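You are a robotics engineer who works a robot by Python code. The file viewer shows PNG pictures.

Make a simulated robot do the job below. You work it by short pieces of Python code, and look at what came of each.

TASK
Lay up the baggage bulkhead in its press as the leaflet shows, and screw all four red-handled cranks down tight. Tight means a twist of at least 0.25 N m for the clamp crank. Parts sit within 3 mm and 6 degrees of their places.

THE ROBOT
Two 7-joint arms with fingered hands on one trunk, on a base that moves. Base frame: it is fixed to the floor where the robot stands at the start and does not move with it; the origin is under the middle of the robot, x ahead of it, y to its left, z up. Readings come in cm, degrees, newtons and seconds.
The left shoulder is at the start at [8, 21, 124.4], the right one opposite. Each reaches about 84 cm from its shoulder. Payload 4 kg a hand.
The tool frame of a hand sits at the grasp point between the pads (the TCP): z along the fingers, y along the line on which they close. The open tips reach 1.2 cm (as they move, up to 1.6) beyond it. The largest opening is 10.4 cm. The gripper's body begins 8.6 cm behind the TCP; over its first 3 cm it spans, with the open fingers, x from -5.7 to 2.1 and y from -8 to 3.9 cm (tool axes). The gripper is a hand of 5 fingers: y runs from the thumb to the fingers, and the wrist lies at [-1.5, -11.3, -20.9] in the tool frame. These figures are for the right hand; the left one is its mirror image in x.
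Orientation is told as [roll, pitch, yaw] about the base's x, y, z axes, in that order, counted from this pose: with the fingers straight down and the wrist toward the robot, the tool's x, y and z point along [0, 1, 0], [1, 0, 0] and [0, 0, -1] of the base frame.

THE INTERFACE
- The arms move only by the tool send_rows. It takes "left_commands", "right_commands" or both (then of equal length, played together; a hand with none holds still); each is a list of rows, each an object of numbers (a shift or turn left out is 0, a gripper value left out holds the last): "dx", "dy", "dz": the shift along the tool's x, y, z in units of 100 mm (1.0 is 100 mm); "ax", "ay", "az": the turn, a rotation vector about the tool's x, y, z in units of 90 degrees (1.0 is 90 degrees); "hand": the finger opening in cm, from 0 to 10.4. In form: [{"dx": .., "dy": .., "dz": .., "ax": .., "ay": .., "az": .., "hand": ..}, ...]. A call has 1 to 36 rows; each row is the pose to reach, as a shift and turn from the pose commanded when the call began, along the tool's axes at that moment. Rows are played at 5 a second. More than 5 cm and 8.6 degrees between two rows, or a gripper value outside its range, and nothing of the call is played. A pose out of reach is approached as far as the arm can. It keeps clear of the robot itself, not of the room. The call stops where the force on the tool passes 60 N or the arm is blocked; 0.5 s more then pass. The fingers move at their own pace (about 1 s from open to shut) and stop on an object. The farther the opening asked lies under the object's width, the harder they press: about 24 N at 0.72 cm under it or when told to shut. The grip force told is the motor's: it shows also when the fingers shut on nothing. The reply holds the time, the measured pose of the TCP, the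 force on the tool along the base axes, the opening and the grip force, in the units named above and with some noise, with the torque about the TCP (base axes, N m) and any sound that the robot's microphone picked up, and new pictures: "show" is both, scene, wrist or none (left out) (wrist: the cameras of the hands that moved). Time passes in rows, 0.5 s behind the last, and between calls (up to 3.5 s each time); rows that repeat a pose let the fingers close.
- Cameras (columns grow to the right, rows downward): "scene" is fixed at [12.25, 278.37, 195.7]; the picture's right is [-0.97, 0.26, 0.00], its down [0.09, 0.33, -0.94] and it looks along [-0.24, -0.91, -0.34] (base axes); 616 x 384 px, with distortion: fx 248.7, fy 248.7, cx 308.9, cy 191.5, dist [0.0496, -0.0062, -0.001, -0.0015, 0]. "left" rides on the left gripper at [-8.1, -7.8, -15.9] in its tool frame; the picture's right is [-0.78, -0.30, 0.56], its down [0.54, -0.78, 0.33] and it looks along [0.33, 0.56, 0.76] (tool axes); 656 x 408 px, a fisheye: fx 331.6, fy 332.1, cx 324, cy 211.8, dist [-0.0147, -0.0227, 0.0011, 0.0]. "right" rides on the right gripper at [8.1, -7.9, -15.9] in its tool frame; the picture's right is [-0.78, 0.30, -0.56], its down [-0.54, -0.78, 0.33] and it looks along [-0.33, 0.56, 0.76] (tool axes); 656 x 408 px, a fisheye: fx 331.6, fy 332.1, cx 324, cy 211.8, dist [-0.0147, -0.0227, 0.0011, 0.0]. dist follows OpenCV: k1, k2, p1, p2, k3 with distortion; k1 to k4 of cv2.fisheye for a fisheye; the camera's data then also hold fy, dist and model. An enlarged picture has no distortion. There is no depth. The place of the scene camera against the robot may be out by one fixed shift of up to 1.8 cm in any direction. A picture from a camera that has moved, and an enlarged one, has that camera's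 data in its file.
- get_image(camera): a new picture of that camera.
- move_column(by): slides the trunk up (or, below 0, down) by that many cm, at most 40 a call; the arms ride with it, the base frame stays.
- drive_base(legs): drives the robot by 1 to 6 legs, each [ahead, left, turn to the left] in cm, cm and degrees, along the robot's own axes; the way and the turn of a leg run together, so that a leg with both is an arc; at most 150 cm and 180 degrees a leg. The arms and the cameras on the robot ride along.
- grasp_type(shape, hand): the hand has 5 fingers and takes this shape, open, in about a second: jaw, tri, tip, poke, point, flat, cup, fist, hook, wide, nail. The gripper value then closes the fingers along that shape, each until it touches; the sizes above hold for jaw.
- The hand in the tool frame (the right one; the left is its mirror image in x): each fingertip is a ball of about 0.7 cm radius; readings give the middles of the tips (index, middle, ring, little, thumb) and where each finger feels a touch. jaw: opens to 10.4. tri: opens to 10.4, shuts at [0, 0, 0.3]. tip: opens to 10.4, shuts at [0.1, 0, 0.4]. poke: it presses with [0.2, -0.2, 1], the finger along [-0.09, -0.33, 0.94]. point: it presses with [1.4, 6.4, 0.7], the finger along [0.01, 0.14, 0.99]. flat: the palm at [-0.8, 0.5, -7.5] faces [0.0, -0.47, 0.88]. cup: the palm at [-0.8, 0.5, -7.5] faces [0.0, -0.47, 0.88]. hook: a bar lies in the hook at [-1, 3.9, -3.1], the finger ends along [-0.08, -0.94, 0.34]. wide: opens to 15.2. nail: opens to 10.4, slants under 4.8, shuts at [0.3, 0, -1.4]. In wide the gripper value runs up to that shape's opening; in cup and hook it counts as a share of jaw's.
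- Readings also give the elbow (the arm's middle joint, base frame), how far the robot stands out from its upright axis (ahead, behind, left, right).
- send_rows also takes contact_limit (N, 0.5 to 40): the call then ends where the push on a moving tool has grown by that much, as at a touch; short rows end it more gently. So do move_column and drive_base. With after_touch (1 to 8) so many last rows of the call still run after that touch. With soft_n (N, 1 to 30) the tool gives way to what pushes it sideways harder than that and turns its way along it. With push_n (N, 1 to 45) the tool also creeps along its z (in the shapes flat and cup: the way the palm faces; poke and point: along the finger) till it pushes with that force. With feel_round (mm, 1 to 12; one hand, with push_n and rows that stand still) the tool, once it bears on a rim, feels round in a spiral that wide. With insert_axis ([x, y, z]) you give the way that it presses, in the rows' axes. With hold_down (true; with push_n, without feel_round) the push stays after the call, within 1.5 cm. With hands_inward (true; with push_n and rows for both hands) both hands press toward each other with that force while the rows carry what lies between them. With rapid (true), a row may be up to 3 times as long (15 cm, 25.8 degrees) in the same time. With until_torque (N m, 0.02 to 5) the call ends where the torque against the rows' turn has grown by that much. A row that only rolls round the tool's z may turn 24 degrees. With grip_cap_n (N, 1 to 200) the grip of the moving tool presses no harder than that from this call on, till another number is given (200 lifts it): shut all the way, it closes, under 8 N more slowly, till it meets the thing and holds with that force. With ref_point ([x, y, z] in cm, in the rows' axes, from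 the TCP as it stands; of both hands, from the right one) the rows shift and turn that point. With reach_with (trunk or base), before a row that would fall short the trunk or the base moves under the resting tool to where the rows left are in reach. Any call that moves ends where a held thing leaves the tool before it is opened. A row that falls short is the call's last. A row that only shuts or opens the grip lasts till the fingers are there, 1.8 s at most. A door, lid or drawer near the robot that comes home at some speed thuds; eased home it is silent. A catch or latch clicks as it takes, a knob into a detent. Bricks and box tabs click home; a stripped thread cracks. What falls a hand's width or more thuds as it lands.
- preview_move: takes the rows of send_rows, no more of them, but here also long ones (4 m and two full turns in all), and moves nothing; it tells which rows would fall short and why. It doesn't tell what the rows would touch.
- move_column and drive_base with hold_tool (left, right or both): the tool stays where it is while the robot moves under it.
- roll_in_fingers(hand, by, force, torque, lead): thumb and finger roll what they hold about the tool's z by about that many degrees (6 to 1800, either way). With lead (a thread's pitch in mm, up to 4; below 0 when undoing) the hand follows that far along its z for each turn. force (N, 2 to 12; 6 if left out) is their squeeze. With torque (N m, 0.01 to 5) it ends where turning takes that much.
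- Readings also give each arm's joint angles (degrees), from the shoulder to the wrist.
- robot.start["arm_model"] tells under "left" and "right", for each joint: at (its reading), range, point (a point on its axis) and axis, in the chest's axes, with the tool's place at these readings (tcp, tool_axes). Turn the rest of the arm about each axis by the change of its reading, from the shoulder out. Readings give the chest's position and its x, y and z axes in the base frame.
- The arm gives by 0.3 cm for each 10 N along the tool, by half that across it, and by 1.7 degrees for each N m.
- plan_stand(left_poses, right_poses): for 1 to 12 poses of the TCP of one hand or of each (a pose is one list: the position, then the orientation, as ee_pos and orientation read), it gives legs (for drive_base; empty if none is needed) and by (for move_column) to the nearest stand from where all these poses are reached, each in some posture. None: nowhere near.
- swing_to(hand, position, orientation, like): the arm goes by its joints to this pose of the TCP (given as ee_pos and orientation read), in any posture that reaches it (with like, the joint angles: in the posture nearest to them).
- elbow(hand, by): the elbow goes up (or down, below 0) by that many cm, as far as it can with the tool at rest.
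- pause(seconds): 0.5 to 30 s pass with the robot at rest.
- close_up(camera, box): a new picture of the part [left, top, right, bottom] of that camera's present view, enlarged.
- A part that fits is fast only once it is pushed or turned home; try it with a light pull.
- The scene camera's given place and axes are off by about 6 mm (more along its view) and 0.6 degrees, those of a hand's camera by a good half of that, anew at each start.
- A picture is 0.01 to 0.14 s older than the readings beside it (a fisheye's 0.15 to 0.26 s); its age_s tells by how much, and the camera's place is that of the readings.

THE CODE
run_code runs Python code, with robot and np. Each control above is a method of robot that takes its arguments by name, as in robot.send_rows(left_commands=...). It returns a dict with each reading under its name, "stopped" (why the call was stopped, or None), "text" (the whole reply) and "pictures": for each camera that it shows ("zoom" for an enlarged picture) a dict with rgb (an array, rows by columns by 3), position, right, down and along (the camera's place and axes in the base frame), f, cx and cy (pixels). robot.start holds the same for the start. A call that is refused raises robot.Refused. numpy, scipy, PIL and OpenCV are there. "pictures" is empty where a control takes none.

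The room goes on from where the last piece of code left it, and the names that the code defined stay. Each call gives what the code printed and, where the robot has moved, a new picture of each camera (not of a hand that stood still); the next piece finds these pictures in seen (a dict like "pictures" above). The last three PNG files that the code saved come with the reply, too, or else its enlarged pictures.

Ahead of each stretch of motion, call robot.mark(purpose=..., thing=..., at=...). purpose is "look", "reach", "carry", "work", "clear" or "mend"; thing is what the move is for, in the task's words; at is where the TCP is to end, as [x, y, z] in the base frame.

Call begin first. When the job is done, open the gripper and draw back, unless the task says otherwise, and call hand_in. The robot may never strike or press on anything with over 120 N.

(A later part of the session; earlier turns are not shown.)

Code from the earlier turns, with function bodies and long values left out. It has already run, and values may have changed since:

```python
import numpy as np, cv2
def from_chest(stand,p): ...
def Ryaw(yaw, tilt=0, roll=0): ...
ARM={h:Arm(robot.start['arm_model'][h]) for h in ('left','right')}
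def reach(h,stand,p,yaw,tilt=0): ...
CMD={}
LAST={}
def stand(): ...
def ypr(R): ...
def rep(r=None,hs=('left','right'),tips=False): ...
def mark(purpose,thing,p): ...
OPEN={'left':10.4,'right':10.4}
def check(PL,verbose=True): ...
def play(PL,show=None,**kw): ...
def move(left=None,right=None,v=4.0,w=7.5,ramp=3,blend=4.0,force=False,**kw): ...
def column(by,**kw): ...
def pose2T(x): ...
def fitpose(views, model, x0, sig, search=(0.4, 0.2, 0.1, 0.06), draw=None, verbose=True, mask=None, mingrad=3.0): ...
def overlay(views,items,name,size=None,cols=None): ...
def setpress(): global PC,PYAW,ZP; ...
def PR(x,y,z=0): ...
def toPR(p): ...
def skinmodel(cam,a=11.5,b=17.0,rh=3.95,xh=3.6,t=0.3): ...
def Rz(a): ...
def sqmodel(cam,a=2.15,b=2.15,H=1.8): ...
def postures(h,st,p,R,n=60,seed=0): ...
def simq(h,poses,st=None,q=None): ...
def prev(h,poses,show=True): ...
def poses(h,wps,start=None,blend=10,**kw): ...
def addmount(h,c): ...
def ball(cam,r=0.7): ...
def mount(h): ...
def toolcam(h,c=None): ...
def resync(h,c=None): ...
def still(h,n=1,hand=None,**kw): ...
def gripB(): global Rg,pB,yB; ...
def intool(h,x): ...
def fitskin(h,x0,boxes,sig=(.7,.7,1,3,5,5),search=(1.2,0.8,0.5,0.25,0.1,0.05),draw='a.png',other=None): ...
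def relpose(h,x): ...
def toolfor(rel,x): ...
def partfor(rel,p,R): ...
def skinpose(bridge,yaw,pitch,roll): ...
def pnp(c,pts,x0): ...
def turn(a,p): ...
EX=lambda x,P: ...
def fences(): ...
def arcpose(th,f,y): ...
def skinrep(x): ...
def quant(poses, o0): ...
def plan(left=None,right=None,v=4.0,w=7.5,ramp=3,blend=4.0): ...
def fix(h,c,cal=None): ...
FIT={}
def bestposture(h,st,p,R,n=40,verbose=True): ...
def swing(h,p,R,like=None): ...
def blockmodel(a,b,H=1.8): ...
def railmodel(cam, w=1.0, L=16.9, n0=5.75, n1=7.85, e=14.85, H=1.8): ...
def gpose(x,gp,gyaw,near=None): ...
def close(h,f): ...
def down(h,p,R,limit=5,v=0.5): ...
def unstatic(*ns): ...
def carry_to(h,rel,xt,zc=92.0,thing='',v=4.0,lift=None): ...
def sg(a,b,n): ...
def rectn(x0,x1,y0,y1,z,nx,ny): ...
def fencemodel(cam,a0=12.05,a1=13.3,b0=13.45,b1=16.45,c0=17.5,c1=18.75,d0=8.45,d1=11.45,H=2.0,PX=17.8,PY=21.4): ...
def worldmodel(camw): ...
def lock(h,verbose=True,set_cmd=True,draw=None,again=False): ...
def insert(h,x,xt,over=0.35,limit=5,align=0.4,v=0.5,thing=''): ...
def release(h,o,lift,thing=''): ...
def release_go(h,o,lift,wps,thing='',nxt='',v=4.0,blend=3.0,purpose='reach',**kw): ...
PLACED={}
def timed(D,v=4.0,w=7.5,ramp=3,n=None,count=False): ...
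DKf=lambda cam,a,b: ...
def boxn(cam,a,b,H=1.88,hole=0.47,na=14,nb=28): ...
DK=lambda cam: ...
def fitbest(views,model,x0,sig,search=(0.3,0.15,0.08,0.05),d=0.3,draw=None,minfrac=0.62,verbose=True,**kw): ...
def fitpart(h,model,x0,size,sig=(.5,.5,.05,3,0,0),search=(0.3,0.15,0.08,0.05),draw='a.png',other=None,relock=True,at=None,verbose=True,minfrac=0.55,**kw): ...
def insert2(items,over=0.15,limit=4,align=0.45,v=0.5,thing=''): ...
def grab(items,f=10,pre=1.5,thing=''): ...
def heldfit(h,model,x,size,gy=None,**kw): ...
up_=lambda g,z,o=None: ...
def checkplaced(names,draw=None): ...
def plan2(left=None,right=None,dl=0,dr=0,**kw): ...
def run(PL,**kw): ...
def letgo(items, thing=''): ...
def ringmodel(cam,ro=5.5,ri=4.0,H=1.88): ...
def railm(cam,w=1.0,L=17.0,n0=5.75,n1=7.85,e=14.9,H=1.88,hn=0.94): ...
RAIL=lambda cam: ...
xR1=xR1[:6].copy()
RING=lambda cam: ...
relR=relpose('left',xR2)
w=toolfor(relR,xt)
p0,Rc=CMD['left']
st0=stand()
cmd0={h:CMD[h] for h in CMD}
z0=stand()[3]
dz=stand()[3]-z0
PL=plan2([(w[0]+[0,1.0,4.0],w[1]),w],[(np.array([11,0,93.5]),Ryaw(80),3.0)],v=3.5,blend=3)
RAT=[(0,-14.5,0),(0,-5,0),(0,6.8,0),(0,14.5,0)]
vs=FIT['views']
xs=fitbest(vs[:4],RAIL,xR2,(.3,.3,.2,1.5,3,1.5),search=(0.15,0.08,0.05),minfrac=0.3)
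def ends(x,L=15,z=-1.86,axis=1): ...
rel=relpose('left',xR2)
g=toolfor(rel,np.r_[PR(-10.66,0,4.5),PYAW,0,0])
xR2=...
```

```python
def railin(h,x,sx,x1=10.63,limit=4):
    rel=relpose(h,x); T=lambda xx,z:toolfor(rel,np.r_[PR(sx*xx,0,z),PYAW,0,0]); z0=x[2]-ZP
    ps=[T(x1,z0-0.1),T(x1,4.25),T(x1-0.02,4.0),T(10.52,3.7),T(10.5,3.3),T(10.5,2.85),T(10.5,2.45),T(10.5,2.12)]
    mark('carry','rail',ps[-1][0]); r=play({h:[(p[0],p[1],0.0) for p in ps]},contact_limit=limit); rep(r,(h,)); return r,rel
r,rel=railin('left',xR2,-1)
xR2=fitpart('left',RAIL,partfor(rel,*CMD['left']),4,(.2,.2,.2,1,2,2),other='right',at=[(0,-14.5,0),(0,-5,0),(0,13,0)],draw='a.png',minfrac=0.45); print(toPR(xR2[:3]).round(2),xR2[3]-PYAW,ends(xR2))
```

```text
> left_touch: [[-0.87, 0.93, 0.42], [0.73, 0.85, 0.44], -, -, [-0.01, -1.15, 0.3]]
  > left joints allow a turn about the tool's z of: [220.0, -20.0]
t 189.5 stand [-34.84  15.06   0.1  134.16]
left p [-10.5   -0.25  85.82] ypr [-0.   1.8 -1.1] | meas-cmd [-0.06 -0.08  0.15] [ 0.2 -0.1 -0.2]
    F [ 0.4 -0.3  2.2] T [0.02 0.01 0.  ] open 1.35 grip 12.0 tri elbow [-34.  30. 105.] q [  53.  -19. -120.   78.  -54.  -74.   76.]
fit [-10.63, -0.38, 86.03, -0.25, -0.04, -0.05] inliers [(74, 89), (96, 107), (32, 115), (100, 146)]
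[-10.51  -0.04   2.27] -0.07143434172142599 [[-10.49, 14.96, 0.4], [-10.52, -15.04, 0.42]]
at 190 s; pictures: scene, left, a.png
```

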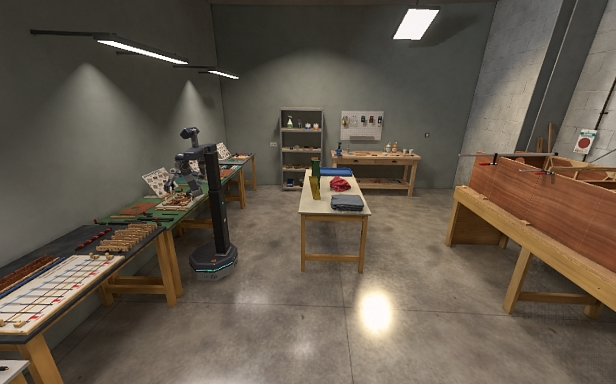

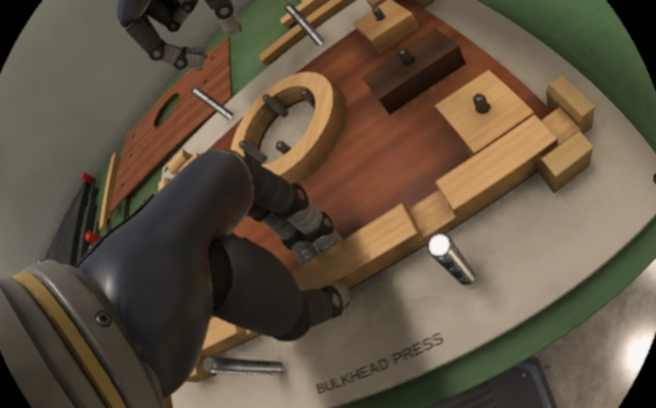

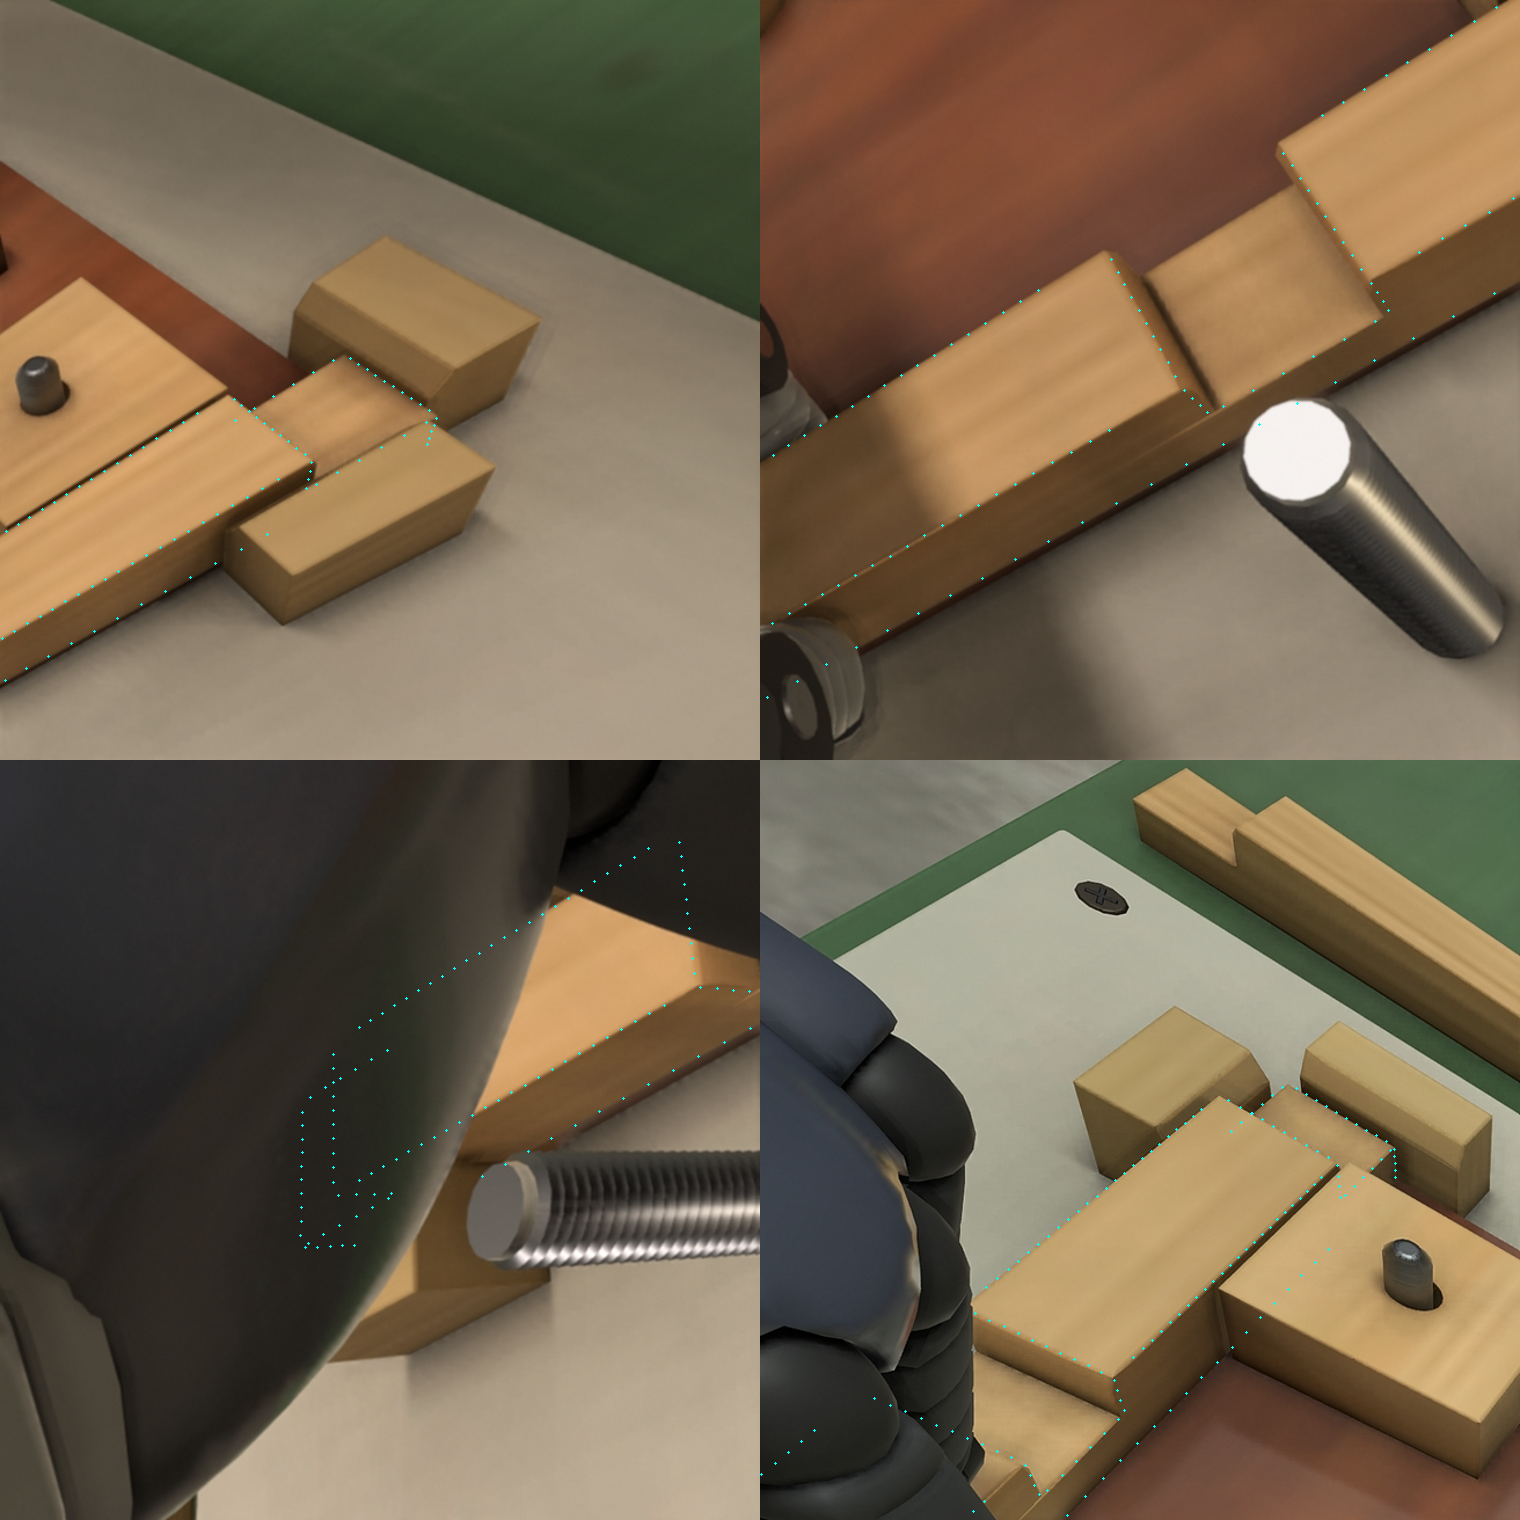

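```python
g=CMD['left']; PLACED['Rn']=xR2.copy()
g=(g[0]+[0,0,0.03],g[1])
xR1[3]=89.51; hr=gpose(xR1,(0.1,4.5,2.3),0); print(hr[0],ypr(hr[1]))
Lw=[up_(g,7,2.55),(np.array([-4,30,95.]),Ryaw(-20),3.0),(np.array([0,46,95.]),Ryaw(-35),3.0)]
Rw=[(hr[0]+[2,-3,6],hr[1],2.9),(hr[0],hr[1],2.9)]
OPEN['left']=2.55
PL=plan2(Lw,Rw,dr=9,v=4,blend=3); OPEN['left']=0.0; print(len(PL['left']),check(PL))
print(np.array([np.r_[a[0],ypr(a[1])[0],b[0]] for a,b in zip(PL['left'],PL['right'])])[::2].round(1))
print(simq('left',PL['left'])[::2].round()); print(simq('right',PL['right'])[::4].round())
```

```text
[-5.88788747 25.12344582 86.15      ] [89.51 -0.    0.  ]
22 True
[[-10.4  -0.3  87.    0.   11.   -0.   93.3]
 [-10.1   1.3  92.7  -1.   11.   -0.   93.3]
 [ -8.6   8.6  93.4  -5.9  11.   -0.   93.3]
 [ -7.   16.   94.  -10.8  11.   -0.   93.3]
 [ -5.4  23.4  94.5 -15.6  11.   -0.   93.3]
 [ -3.8  30.8  95.  -20.8   9.    3.   93.1]
 [ -2.   38.1  95.  -27.6   5.    9.   92.8]
 [ -0.5  44.2  95.  -33.3   0.9  15.   92.5]
 [ -0.   45.9  95.  -34.9  -3.1  21.   92. ]
 [  0.   46.   95.  -35.   -5.4  24.4  87.7]
 [  0.   46.   95.  -35.   -5.9  25.1  86.2]]
[[ -34.   29.  106.   27.    0.   53.  -21. -120.   79.  -54.  -76.   74.]
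 [ -34.   30.  106.   27.    0.   51.  -20. -120.   91.  -52.  -83.   65.]
 [ -25.   40.  104.   24.    0.   38.    5. -116.  107.  -32.  -91.   68.]
 [ -16.   49.  110.   17.    0.   45.   33. -130.  119.  -13.  -90.   80.]
 [ -15.   58.  117.    8.    0.   58.   53. -139.  127.   -6.  -75.   82.]
 [ -18.   64.  127.    4.    0.   69.   73. -143.  128.   -2.  -52.   81.]
 [ -21.   66.  135.    3.    0.   76.   89. -144.  122.   -1.  -25.   79.]
 [ -22.   65.  139.    3.    0.   79.   96. -144.  113.   -2.   -4.   77.]
 [ -23.   65.  140.    3.    0.   79.   97. -144.  110.   -2.    1.   77.]
 [ -23.   65.  140.    3.    0.   79.   97. -144.  109.   -2.    1.   77.]
 [ -23.   65.  140.    3.    0.   79.   97. -144.  109.   -2.    1.   77.]]
[[-18. -20. 109.  34.   0.  51.  35. -66.  82.  65. -81. -66.]
 [-18. -20. 109.  34.   0.  51.  35. -66.  82.  65. -81. -66.]
 [-18. -20. 109.  34.   0.  51.  35. -66.  82.  65. -81. -66.]
 [-20. -16. 107.  36.   0.  50.  25. -74.  93.  55. -79. -57.]
 [-21. -13. 106.  43.   0.  35.  18. -81.  98.  42. -72. -42.]
 [-22. -11. 105.  54.   0.  28.  14. -82.  88.  37. -61. -41.]]
at 190 s; pictures: scene
```

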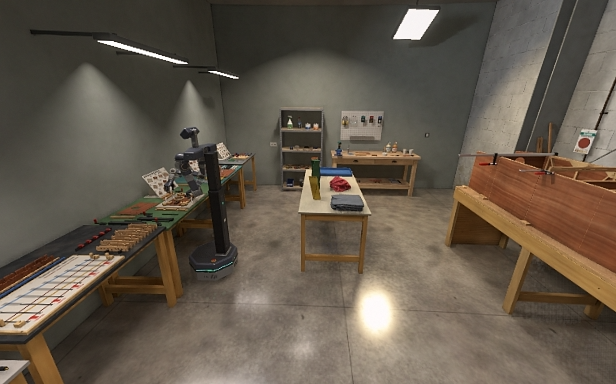

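```python
for wp in ([up_(g,7),(np.array([2,18,94.]),Ryaw(0)),(np.array([18,44,95.]),Ryaw(0))],[up_(g,7),(np.array([-2,14,94.]),Ryaw(5)),(np.array([14,44,95.]),Ryaw(10))],[up_(g,7),(np.array([0,16,94.]),Ryaw(-10)),(np.array([22,44,95.]),Ryaw(-30))]):
    ps=poses('left',wp,blend=4); print(simq('left',ps)[::2].round())
q1=bestposture('left',stand(),np.array([5,46,97.]),Ryaw(-20))
q0=simq('left',poses('left',[up_(g,8)]))[-1,5:]; A=ARM['left']
for t in np.linspace(0,1,9):
    p,R,P,_=A.fk(np.radians(q0)*(1-t)+q1*t,True); print(from_chest(stand(),p).round(),ypr(R),from_chest(stand(),P[3]).round())
```

```text
[[ -34.   29.  106.   27.    0.   53.  -21. -120.   79.  -54.  -76.   74.]
 [ -34.   29.  106.   27.    0.   53.  -21. -120.   91.  -53.  -83.   64.]
 [ -31.   34.  104.   30.    0.   50.   -9. -113.  101.  -41.  -85.   58.]
 [ -26.   41.  104.   29.    0.   50.    7. -110.  108.  -25.  -86.   58.]
 [ -23.   47.  106.   33.    0.   59.   21. -110.  111.  -11.  -82.   56.]
 [ -22.   51.  108.   36.    0.   67.   30. -107.  111.    1.  -75.   50.]
 [ -22.   54.  111.   37.    0.   70.   38. -101.  106.   14.  -67.   41.]
 [ -22.   57.  113.   37.    0.   70.   45.  -94.   97.   26.  -60.   32.]
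 [ -21.   58.  114.   38.    0.   69.   48.  -91.   92.   32.  -57.   27.]
 [ -21.   58.  114.   38.    0.   69.   49.  -90.   91.   33.  -56.   26.]]
[[ -34.   29.  106.   27.    0.   53.  -21. -120.   79.  -54.  -76.   74.]
 [ -34.   29.  106.   28.    0.   52.  -21. -119.   91.  -53.  -83.   65.]
 [ -31.   34.  104.   28.    0.   50.   -9. -113.  102.  -42.  -87.   61.]
 [ -25.   42.  105.   24.    0.   48.    9. -110.  109.  -25.  -91.   64.]
 [ -21.   49.  107.   28.    0.   59.   26. -115.  114.  -11.  -87.   67.]
 [ -22.   54.  110.   33.    0.   69.   36. -113.  114.    0.  -78.   62.]
 [ -23.   57.  113.   33.    0.   74.   43. -108.  109.   11.  -70.   55.]
 [ -23.   59.  115.   31.    0.   76.   49. -102.  103.   21.  -63.   48.]
 [ -23.   59.  115.   31.    0.   76.   50. -101.  100.   24.  -61.   46.]]
[[ -34.   29.  106.   27.    0.   53.  -21. -120.   79.  -54.  -76.   74.]
 [ -34.   30.  106.   27.    0.   52.  -20. -120.   91.  -52.  -82.   64.]
 [ -30.   36.  104.   31.    0.   49.   -6. -114.  103.  -37.  -84.   56.]
 [ -23.   44.  105.   31.    0.   50.   15. -113.  111.  -17.  -84.   57.]
 [ -21.   50.  108.   34.    0.   59.   29. -113.  113.   -1.  -75.   51.]
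 [ -20.   55.  112.   37.    0.   64.   40. -109.  110.   15.  -64.   40.]
 [ -19.   58.  115.   41.    0.   66.   51. -103.  102.   34.  -53.   26.]
 [ -17.   61.  119.   43.    0.   64.   60. -101.   90.   55.  -44.    7.]
 [ -16.   61.  122.   46.    0.   61.   65.  -98.   76.   75.  -41.  -14.]
 [ -15.   61.  122.   47.    0.   60.   65.  -96.   72.   80.  -42.  -21.]]
[ 70.   4. -37. 110.  31. -89. -47.] margin 26 elbow [-28.  37. 104.]
[-10.  -0.  94.] [-0.08  1.82 -1.15] [-35.  28. 106.]
[-8.  6. 90.] [-0.21 -8.26  4.64] [-34.  29. 106.]
[-6. 12. 88.] [ -0.85 -16.97   6.4 ] [-33.  30. 105.]
[-4. 17. 87.] [ -2.92 -23.07   4.64] [-32.  31. 105.]
[-2. 23. 87.] [ -6.51 -25.49   0.5 ] [-31.  32. 105.]
[ 0. 28. 88.] [-10.69 -23.7   -3.92] [-30.  33. 104.]
[ 2. 34. 90.] [-14.34 -18.07  -6.35] [-29.  34. 104.]
[ 4. 40. 93.] [-17.24  -9.67  -5.29] [-29.  36. 104.]
[ 5. 46. 97.] [-20.1   0.    0. ] [-28.  37. 104.]
at 190 s; pictures: none, as the robot has not moved
```

```python
letgo({'left':(g,2.0)},'rail')
Lw=[up_(g,7,2.55),(np.array([2,18,94.]),Ryaw(0),3.0),(np.array([18,44,95.]),Ryaw(0),3.0)]
PL=plan2(Lw,Rw,dr=11,v=4,blend=3.5); mark('reach','rail',hr[0])
r=run(PL)
RAT=[(0,14.5,0),(0,6.8,0),(0,-10,0)]
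xR1=fitpart('right',RAIL,xR1,4,(.3,.3,.05,1,0,0),at=RAT,draw='a.png',minfrac=0.45); print(relpose('right',xR1)[0].round(2))
```

```text
> left joints allow a turn about the tool's z of: [160.0, -170.0]
  > right joints allow a turn about the tool's z of: [40.0, -160.0]
t 197.3 stand [-34.84  15.06   0.1  134.28]
left p [18.2  44.1  94.78] ypr [-0.1  0.1 -0.4] | meas-cmd [ 0.2   0.1  -0.22] [-0.4 -0.1 -0.1]
    F [-0.4 -0.2 -0.6] T [0.   0.02 0.  ] open 2.86 grip 0.1 tri elbow [-21.  58. 115.] q [ 70.  50. -91.  90.  34. -55.  26.]
right p [-5.72 25.17 86.18] ypr [89.5  0.3  0.2] | meas-cmd [0.17 0.05 0.03] [ 0.3  0.2 -0. ]
    F [-0.3  0.3  0.6] T [-0.01  0.02 -0.01] open 2.89 grip 0.0 tri elbow [-22. -11. 105.] q [ 26.  15. -81.  88.  38. -60. -41.]
fit [-1.45, 25.0, 83.8, 89.6, 0.0, 0.0] inliers [(83, 89), (78, 106), (75, 149)]
[0.04 4.43 2.41]
at 197 s; pictures: scene, right, left, a.png
```

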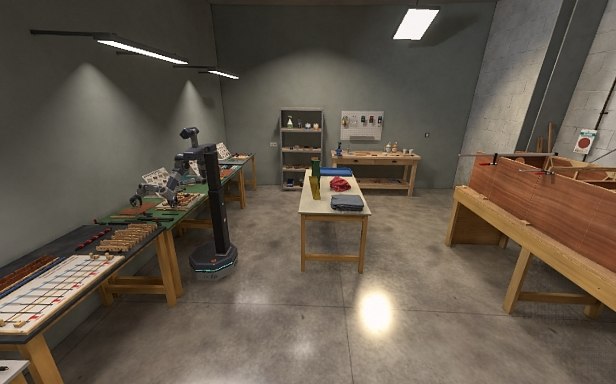

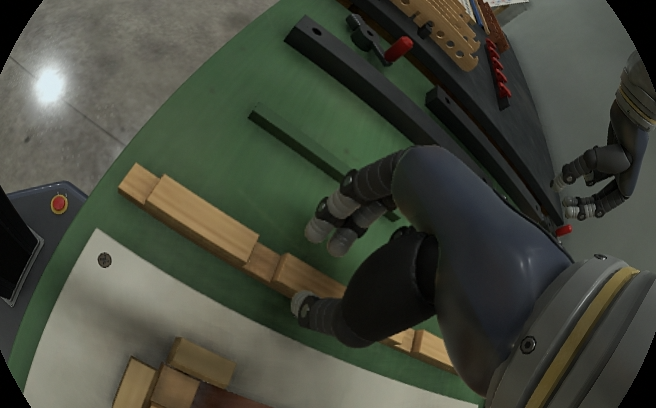

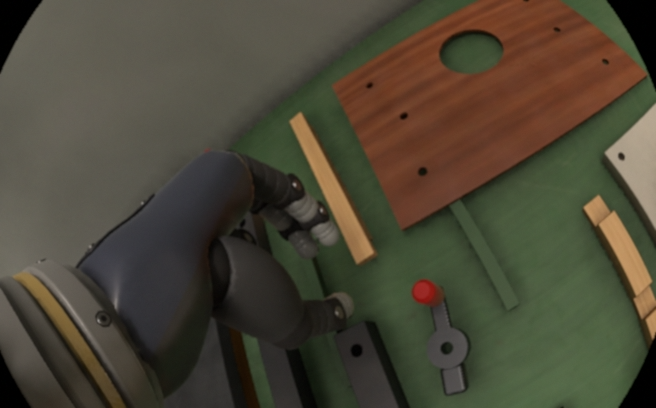

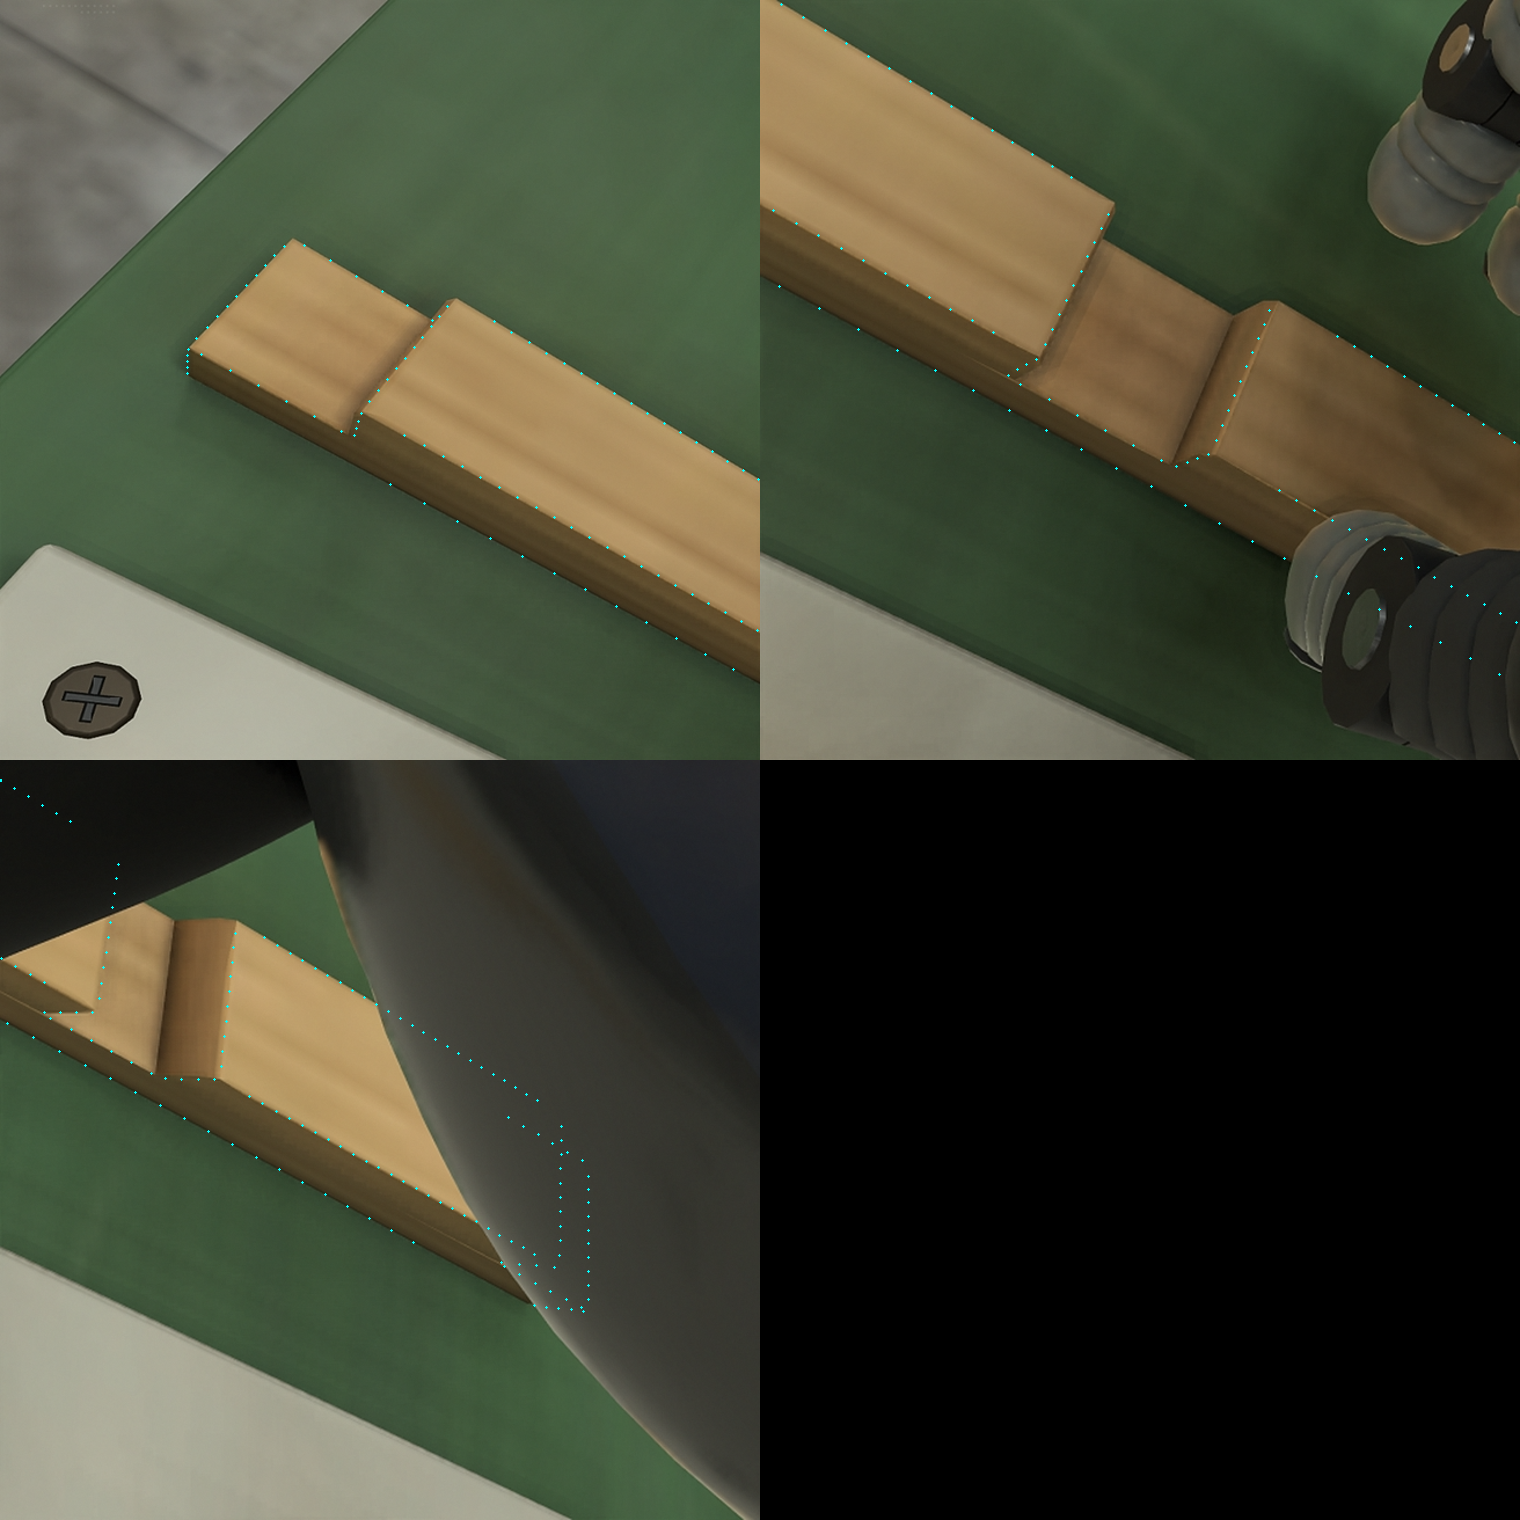

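```python
r=grab({'right':gpose(xR1,(0.15,4.5,-0.2),0)},f=16,thing='rail')
xR1,relR=heldfit('right',RAIL,xR1,4,sig=(.3,.3,.1,3,2,.5),draw='a.png',at=RAT,minfrac=0.45)
xt=np.r_[PR(10.66,0,5.3),PYAW,0,0]; w=toolfor(relR,xt); p0,Rc=CMD['right']
PL=plan2(None,[(p0+[0,0.2,9.8],Rc),(w[0]+[-0.3,0.5,4.5],w[1]),w],v=3.5,blend=3); print(check(PL))
for q in PL['right'][::2]:
    xx=partfor(relR,q[0],q[1]); p,Q=pose2T(xx); print((p+Q@[0,17,-1.9]).round(1),(p+Q@[0,-17,-1.9]).round(1))
print(simq('right',PL['right'])[::3].round())
```

```text
> right joints allow a turn about the tool's z of: [50.0, -160.0]
t 198.7 stand [-34.84  15.06   0.1  134.25]
right p [-5.85 25.36 83.77] ypr [89.8  0.2 -0.2] | meas-cmd [0.1  0.18 0.17] [ 0.2 -0.2  0.2]
    F [-0.6 -0.4  0.2] T [0.02 0.01 0.01] open 2.89 grip 0.1 tri elbow [-21. -11. 105.] q [ 26.  15. -83.  83.  39. -56. -43.]
  > left_mean force: [-0.18, -0.01, -0.08]
  > right_mean force: [-0.1, 0.02, 0.4]
  > right_touch: [[0.95, 0.99, 0.42], [-0.96, 0.89, 0.42], -, -, [-0.05, -1.05, 0.27]]
  > right joints allow a turn about the tool's z of: [50.0, -160.0]
t 199.8 stand [-34.84  15.06   0.1  134.25]
right p [-5.83 25.35 83.79] ypr [89.8  0.2 -0.2] | meas-cmd [0.12 0.17 0.19] [ 0.2 -0.2  0.2]
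    F [ 0.  -0.7  1. ] T [-0.03  0.02 -0.01] open 1.45 grip 15.2 tri elbow [-21. -11. 105.] q [ 26.  15. -83.  83.  39. -56. -43.]
    tips [[0.9, 1.47, 0.34], [-0.87, 1.51, 0.41], [-2.54, -0.73, -5.68], [-3.55, -0.84, -6.28], [-0.02, -1.65, 0.29]]
fit [-1.45, 24.98, 83.8, 89.83, -0.2, 0.26] inliers [(86, 89), (77, 111), (49, 153)]
   rel [ 0.24  4.57 -0.13] [-0.05 -0.11 -0.47]
True
[-18.5  25.1  83.1] [15.5 25.  82.9]
[-18.5  25.2  88.6] [15.5 25.1 88.4]
[-16.3  25.1  91.8] [17.1 18.5 91.6]
[-12.8  24.7  91.7] [18.  10.2 91.6]
[-8.6 24.1 91.7] [17.7  2.5 91.6]
[-3.8 23.  91.7] [16.4 -4.3 91.6]
[ 1.4 21.3 91.7] [ 14.4 -10.1  91.6]
[ 6.9 18.9 91.6] [ 11.8 -14.7  91.6]
[10.5 16.8 88.8] [ 10.4 -17.2  88.8]
[10.6 16.6 87.3] [ 10.5 -17.4  87.3]
[[-22. -11. 105.  57.   0.  28.  14. -84.  86.  38. -58. -43.]
 [-20. -11. 106.  45.   0.  26.  17. -80. 100.  36. -70. -30.]
 [-29.  -7. 104.  41.   0.  52.  -1. -85. 106.  18. -74. -32.]
 [-33.   1. 106.  39.   0.  59. -17. -75. 108.   3. -72. -34.]
 [-32.   3. 106.  39.   0.  68. -20. -77. 107.  -8. -67. -20.]
 [-30.   6. 107.  24.   0.  83. -24. -84. 102. -21. -62.  -6.]
 [-30.   5. 107.  24.   0.  83. -22. -81.  97. -20. -56.  -4.]]
at 200 s; pictures: scene, right, a.png
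```

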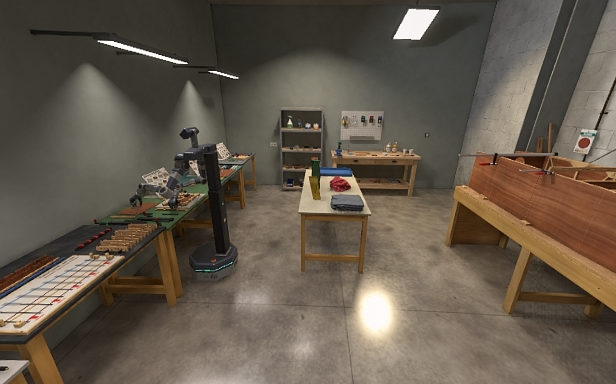

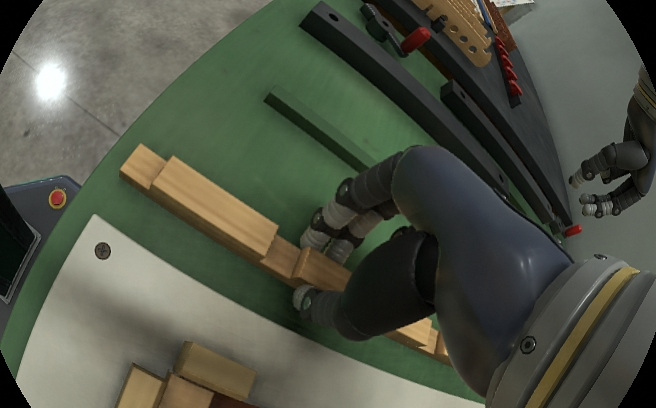

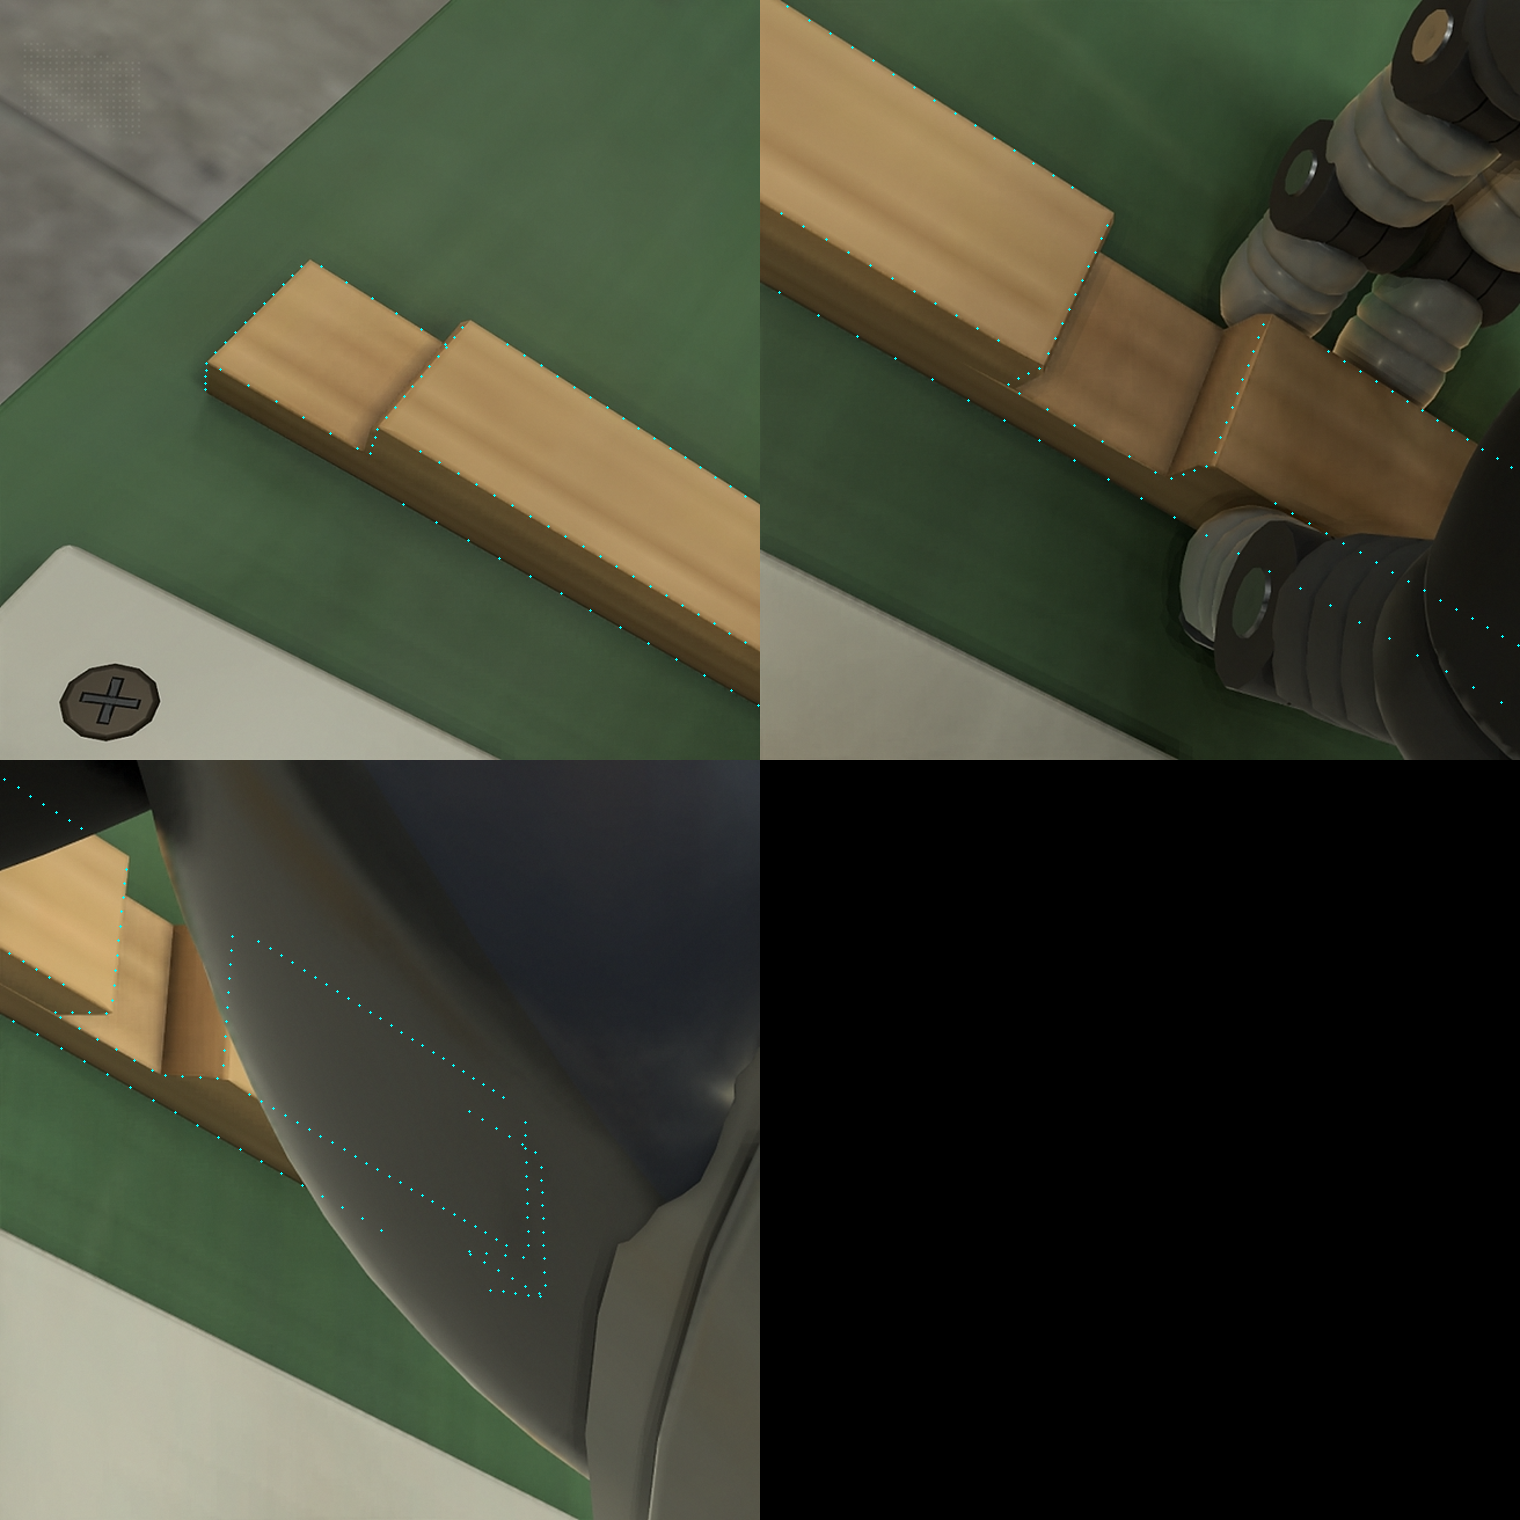

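```python
mark('carry','rail',w[0])
r=move(right=[(p0+[0,0.2,9.8],Rc)],v=3.5,ramp=2)
xR1=fitpart('right',RAIL,partfor(relR,*CMD['right']),4,(.3,.3,.2,2,3,3),at=RAT,other='left',draw='a.png',minfrac=0.45); relR=relpose('right',xR1); print(relR[0].round(2),ypr(relR[1]),ends(xR1,17))
```

```text
> right_touch: [[0.88, 0.88, 0.37], [-0.88, 0.97, 0.43], -, -, [0.04, -1.1, 0.31]]
  > right joints allow a turn about the tool's z of: [120.0, -170.0]
t 201.4 stand [-34.84  15.06   0.1  134.25]
right p [-5.77 25.36 93.45] ypr [89.8  0.2 -0.2] | meas-cmd [ 0.25 -0.08 -0.04] [0.1 0.  0. ]
    F [ 0.3 -0.1 -0.1] T [ 0.02  0.05 -0.04] open 1.35 grip 15.8 tri elbow [-18. -11. 106.] q [ 20.  21. -77.  99.  39. -70. -31.]
fit [-1.45, 25.2, 93.82, 90.81, 0.82, 0.22] inliers [(85, 89), (69, 107), (20, 156)]
[ 0.19  4.53 -0.51] [-1.01  0.86 -0.41] [[-18.41, 25.25, 8.27], [15.59, 25.84, 8.14]]
at 201 s; pictures: scene, right, a.png
```

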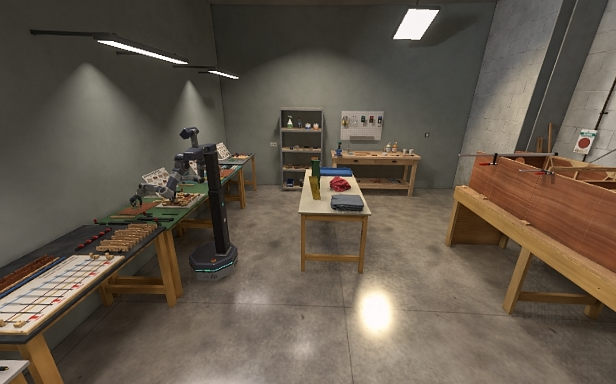

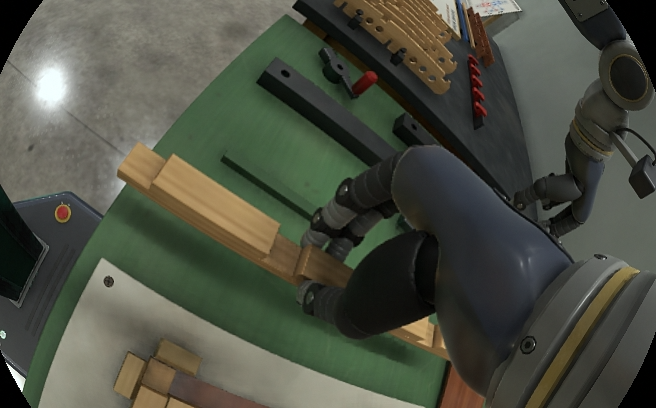

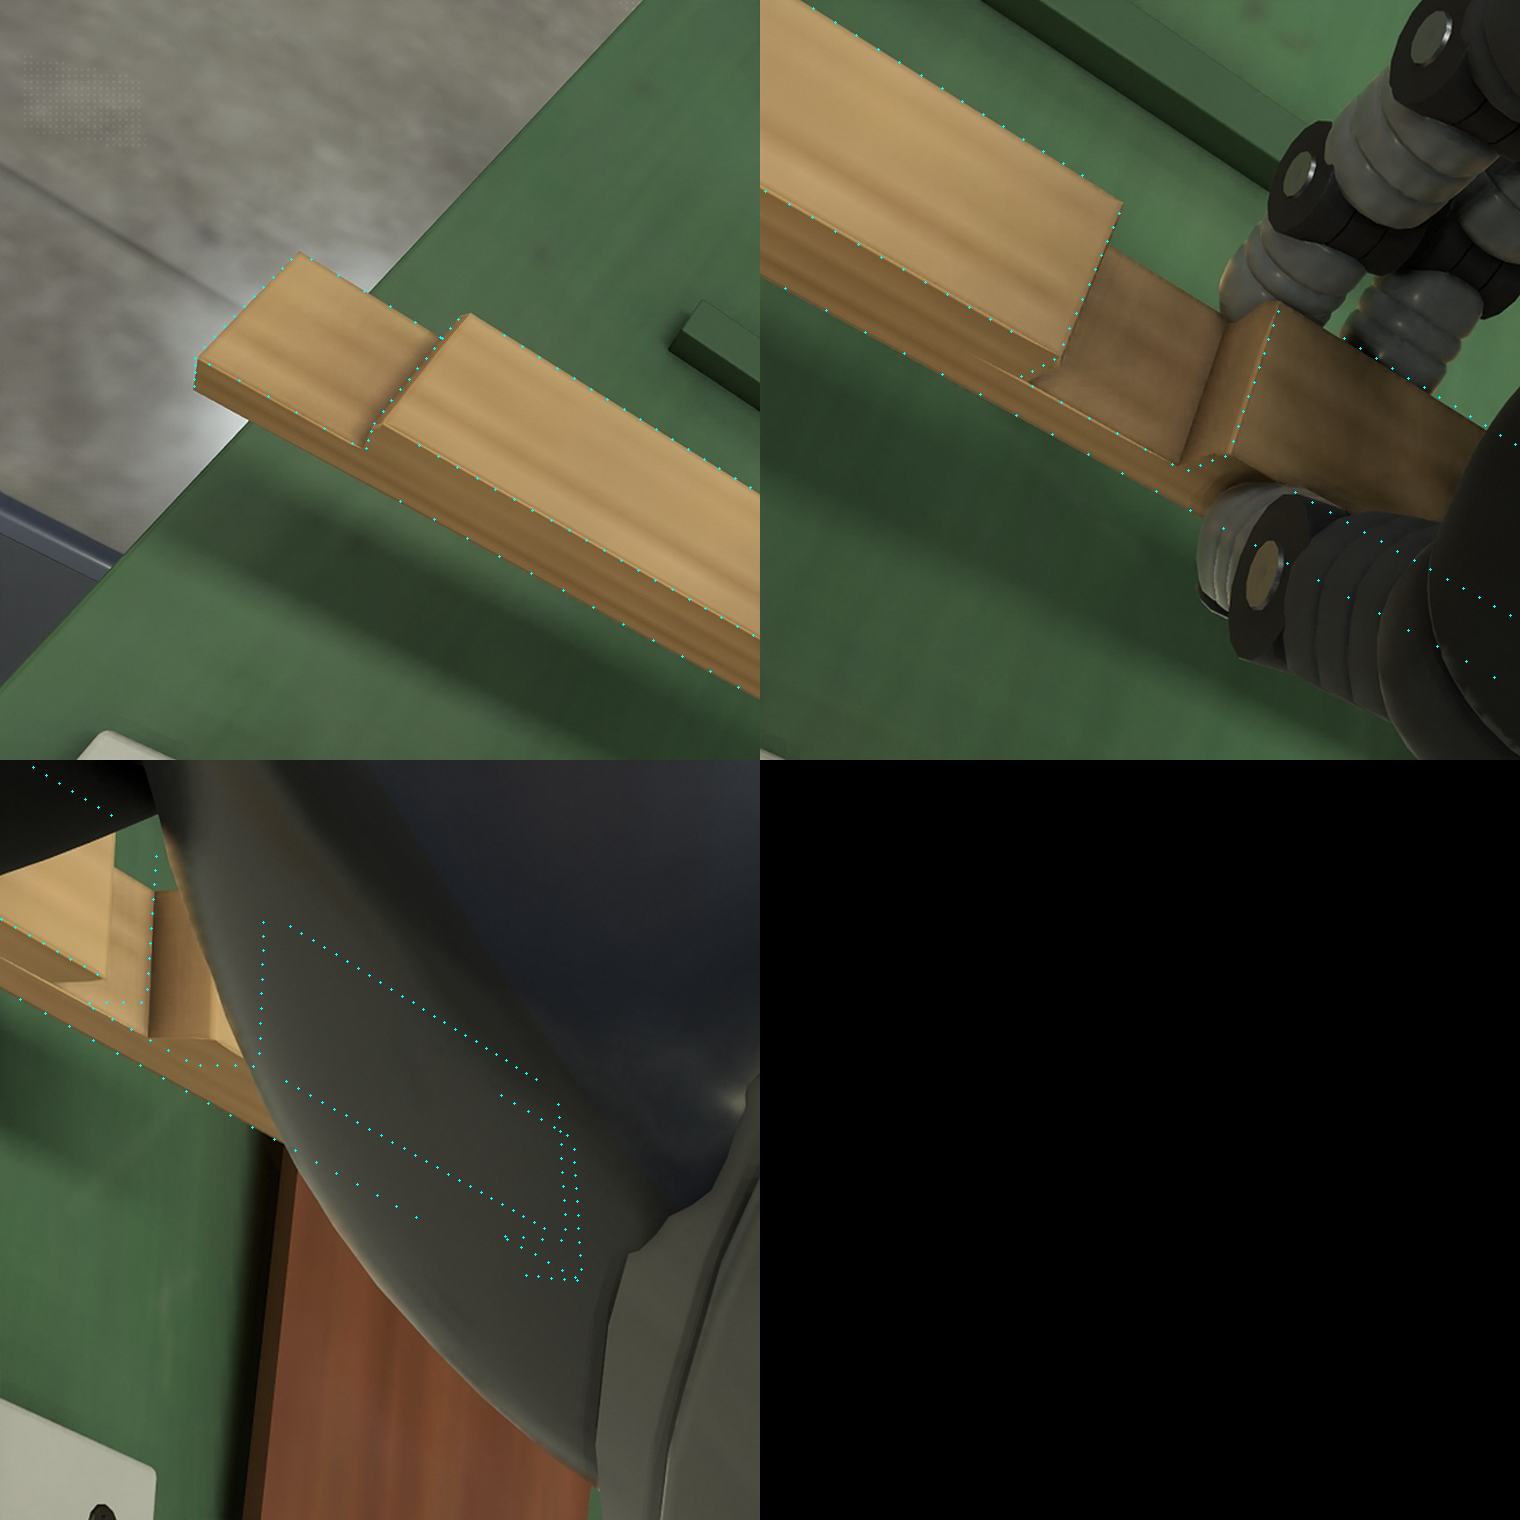

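```python
def fitrail(h,x0,at,rolls=(0,1,2,3,-1),model=None,draw='a.png',other=None,size=4,k=5):
    model=model or RAIL; fitpart(h,model,x0,size,(.3,.3,.2,2,3,3),at=at,other=other,draw=None,minfrac=0.0,verbose=False); vs=FIT['views']; best=None
    rel=relpose(h,x0)
    for dr in rolls:
        xs=np.array(x0,float); xs[k]+=dr; p,Q=pose2T(xs); xs[:3]=CMD[h][0]-Q@rel[0]
        x=fitpose(vs,model,xs,(.3,.3,.2,2,3,3),search=(0.3,0.15,0.08,0.05),verbose=False)
        if best is None or FIT['frac']>best[0]: best=(FIT['frac'],x,FIT['inl'])
    print('fit',best[1].round(2).tolist(),best[2]); FIT['frac']=best[0]
    if draw: overlay(vs,[(model,best[1])],draw)
    return best[1]
rel0=(np.array([0.24,4.57,-0.13]),Ryaw(0))
xR1=fitrail('right',partfor(rel0,*CMD['right']),[(0,14.5,0),(0,6.8,0),(0,-7,0)]); relR=relpose('right',xR1); print(relR[0].round(2),ypr(relR[1]),ends(xR1,17))
```

```text
fit [-1.39, 25.42, 93.32, 91.77, 0.76, 2.44] [(84, 87), (79, 108), (57, 177)]
[ 0.04  4.58 -0.19] [-1.94  0.88 -2.62] [[-18.41, 25.2, 8.43], [15.55, 26.33, 6.98]]
at 201 s; pictures: a.png
```

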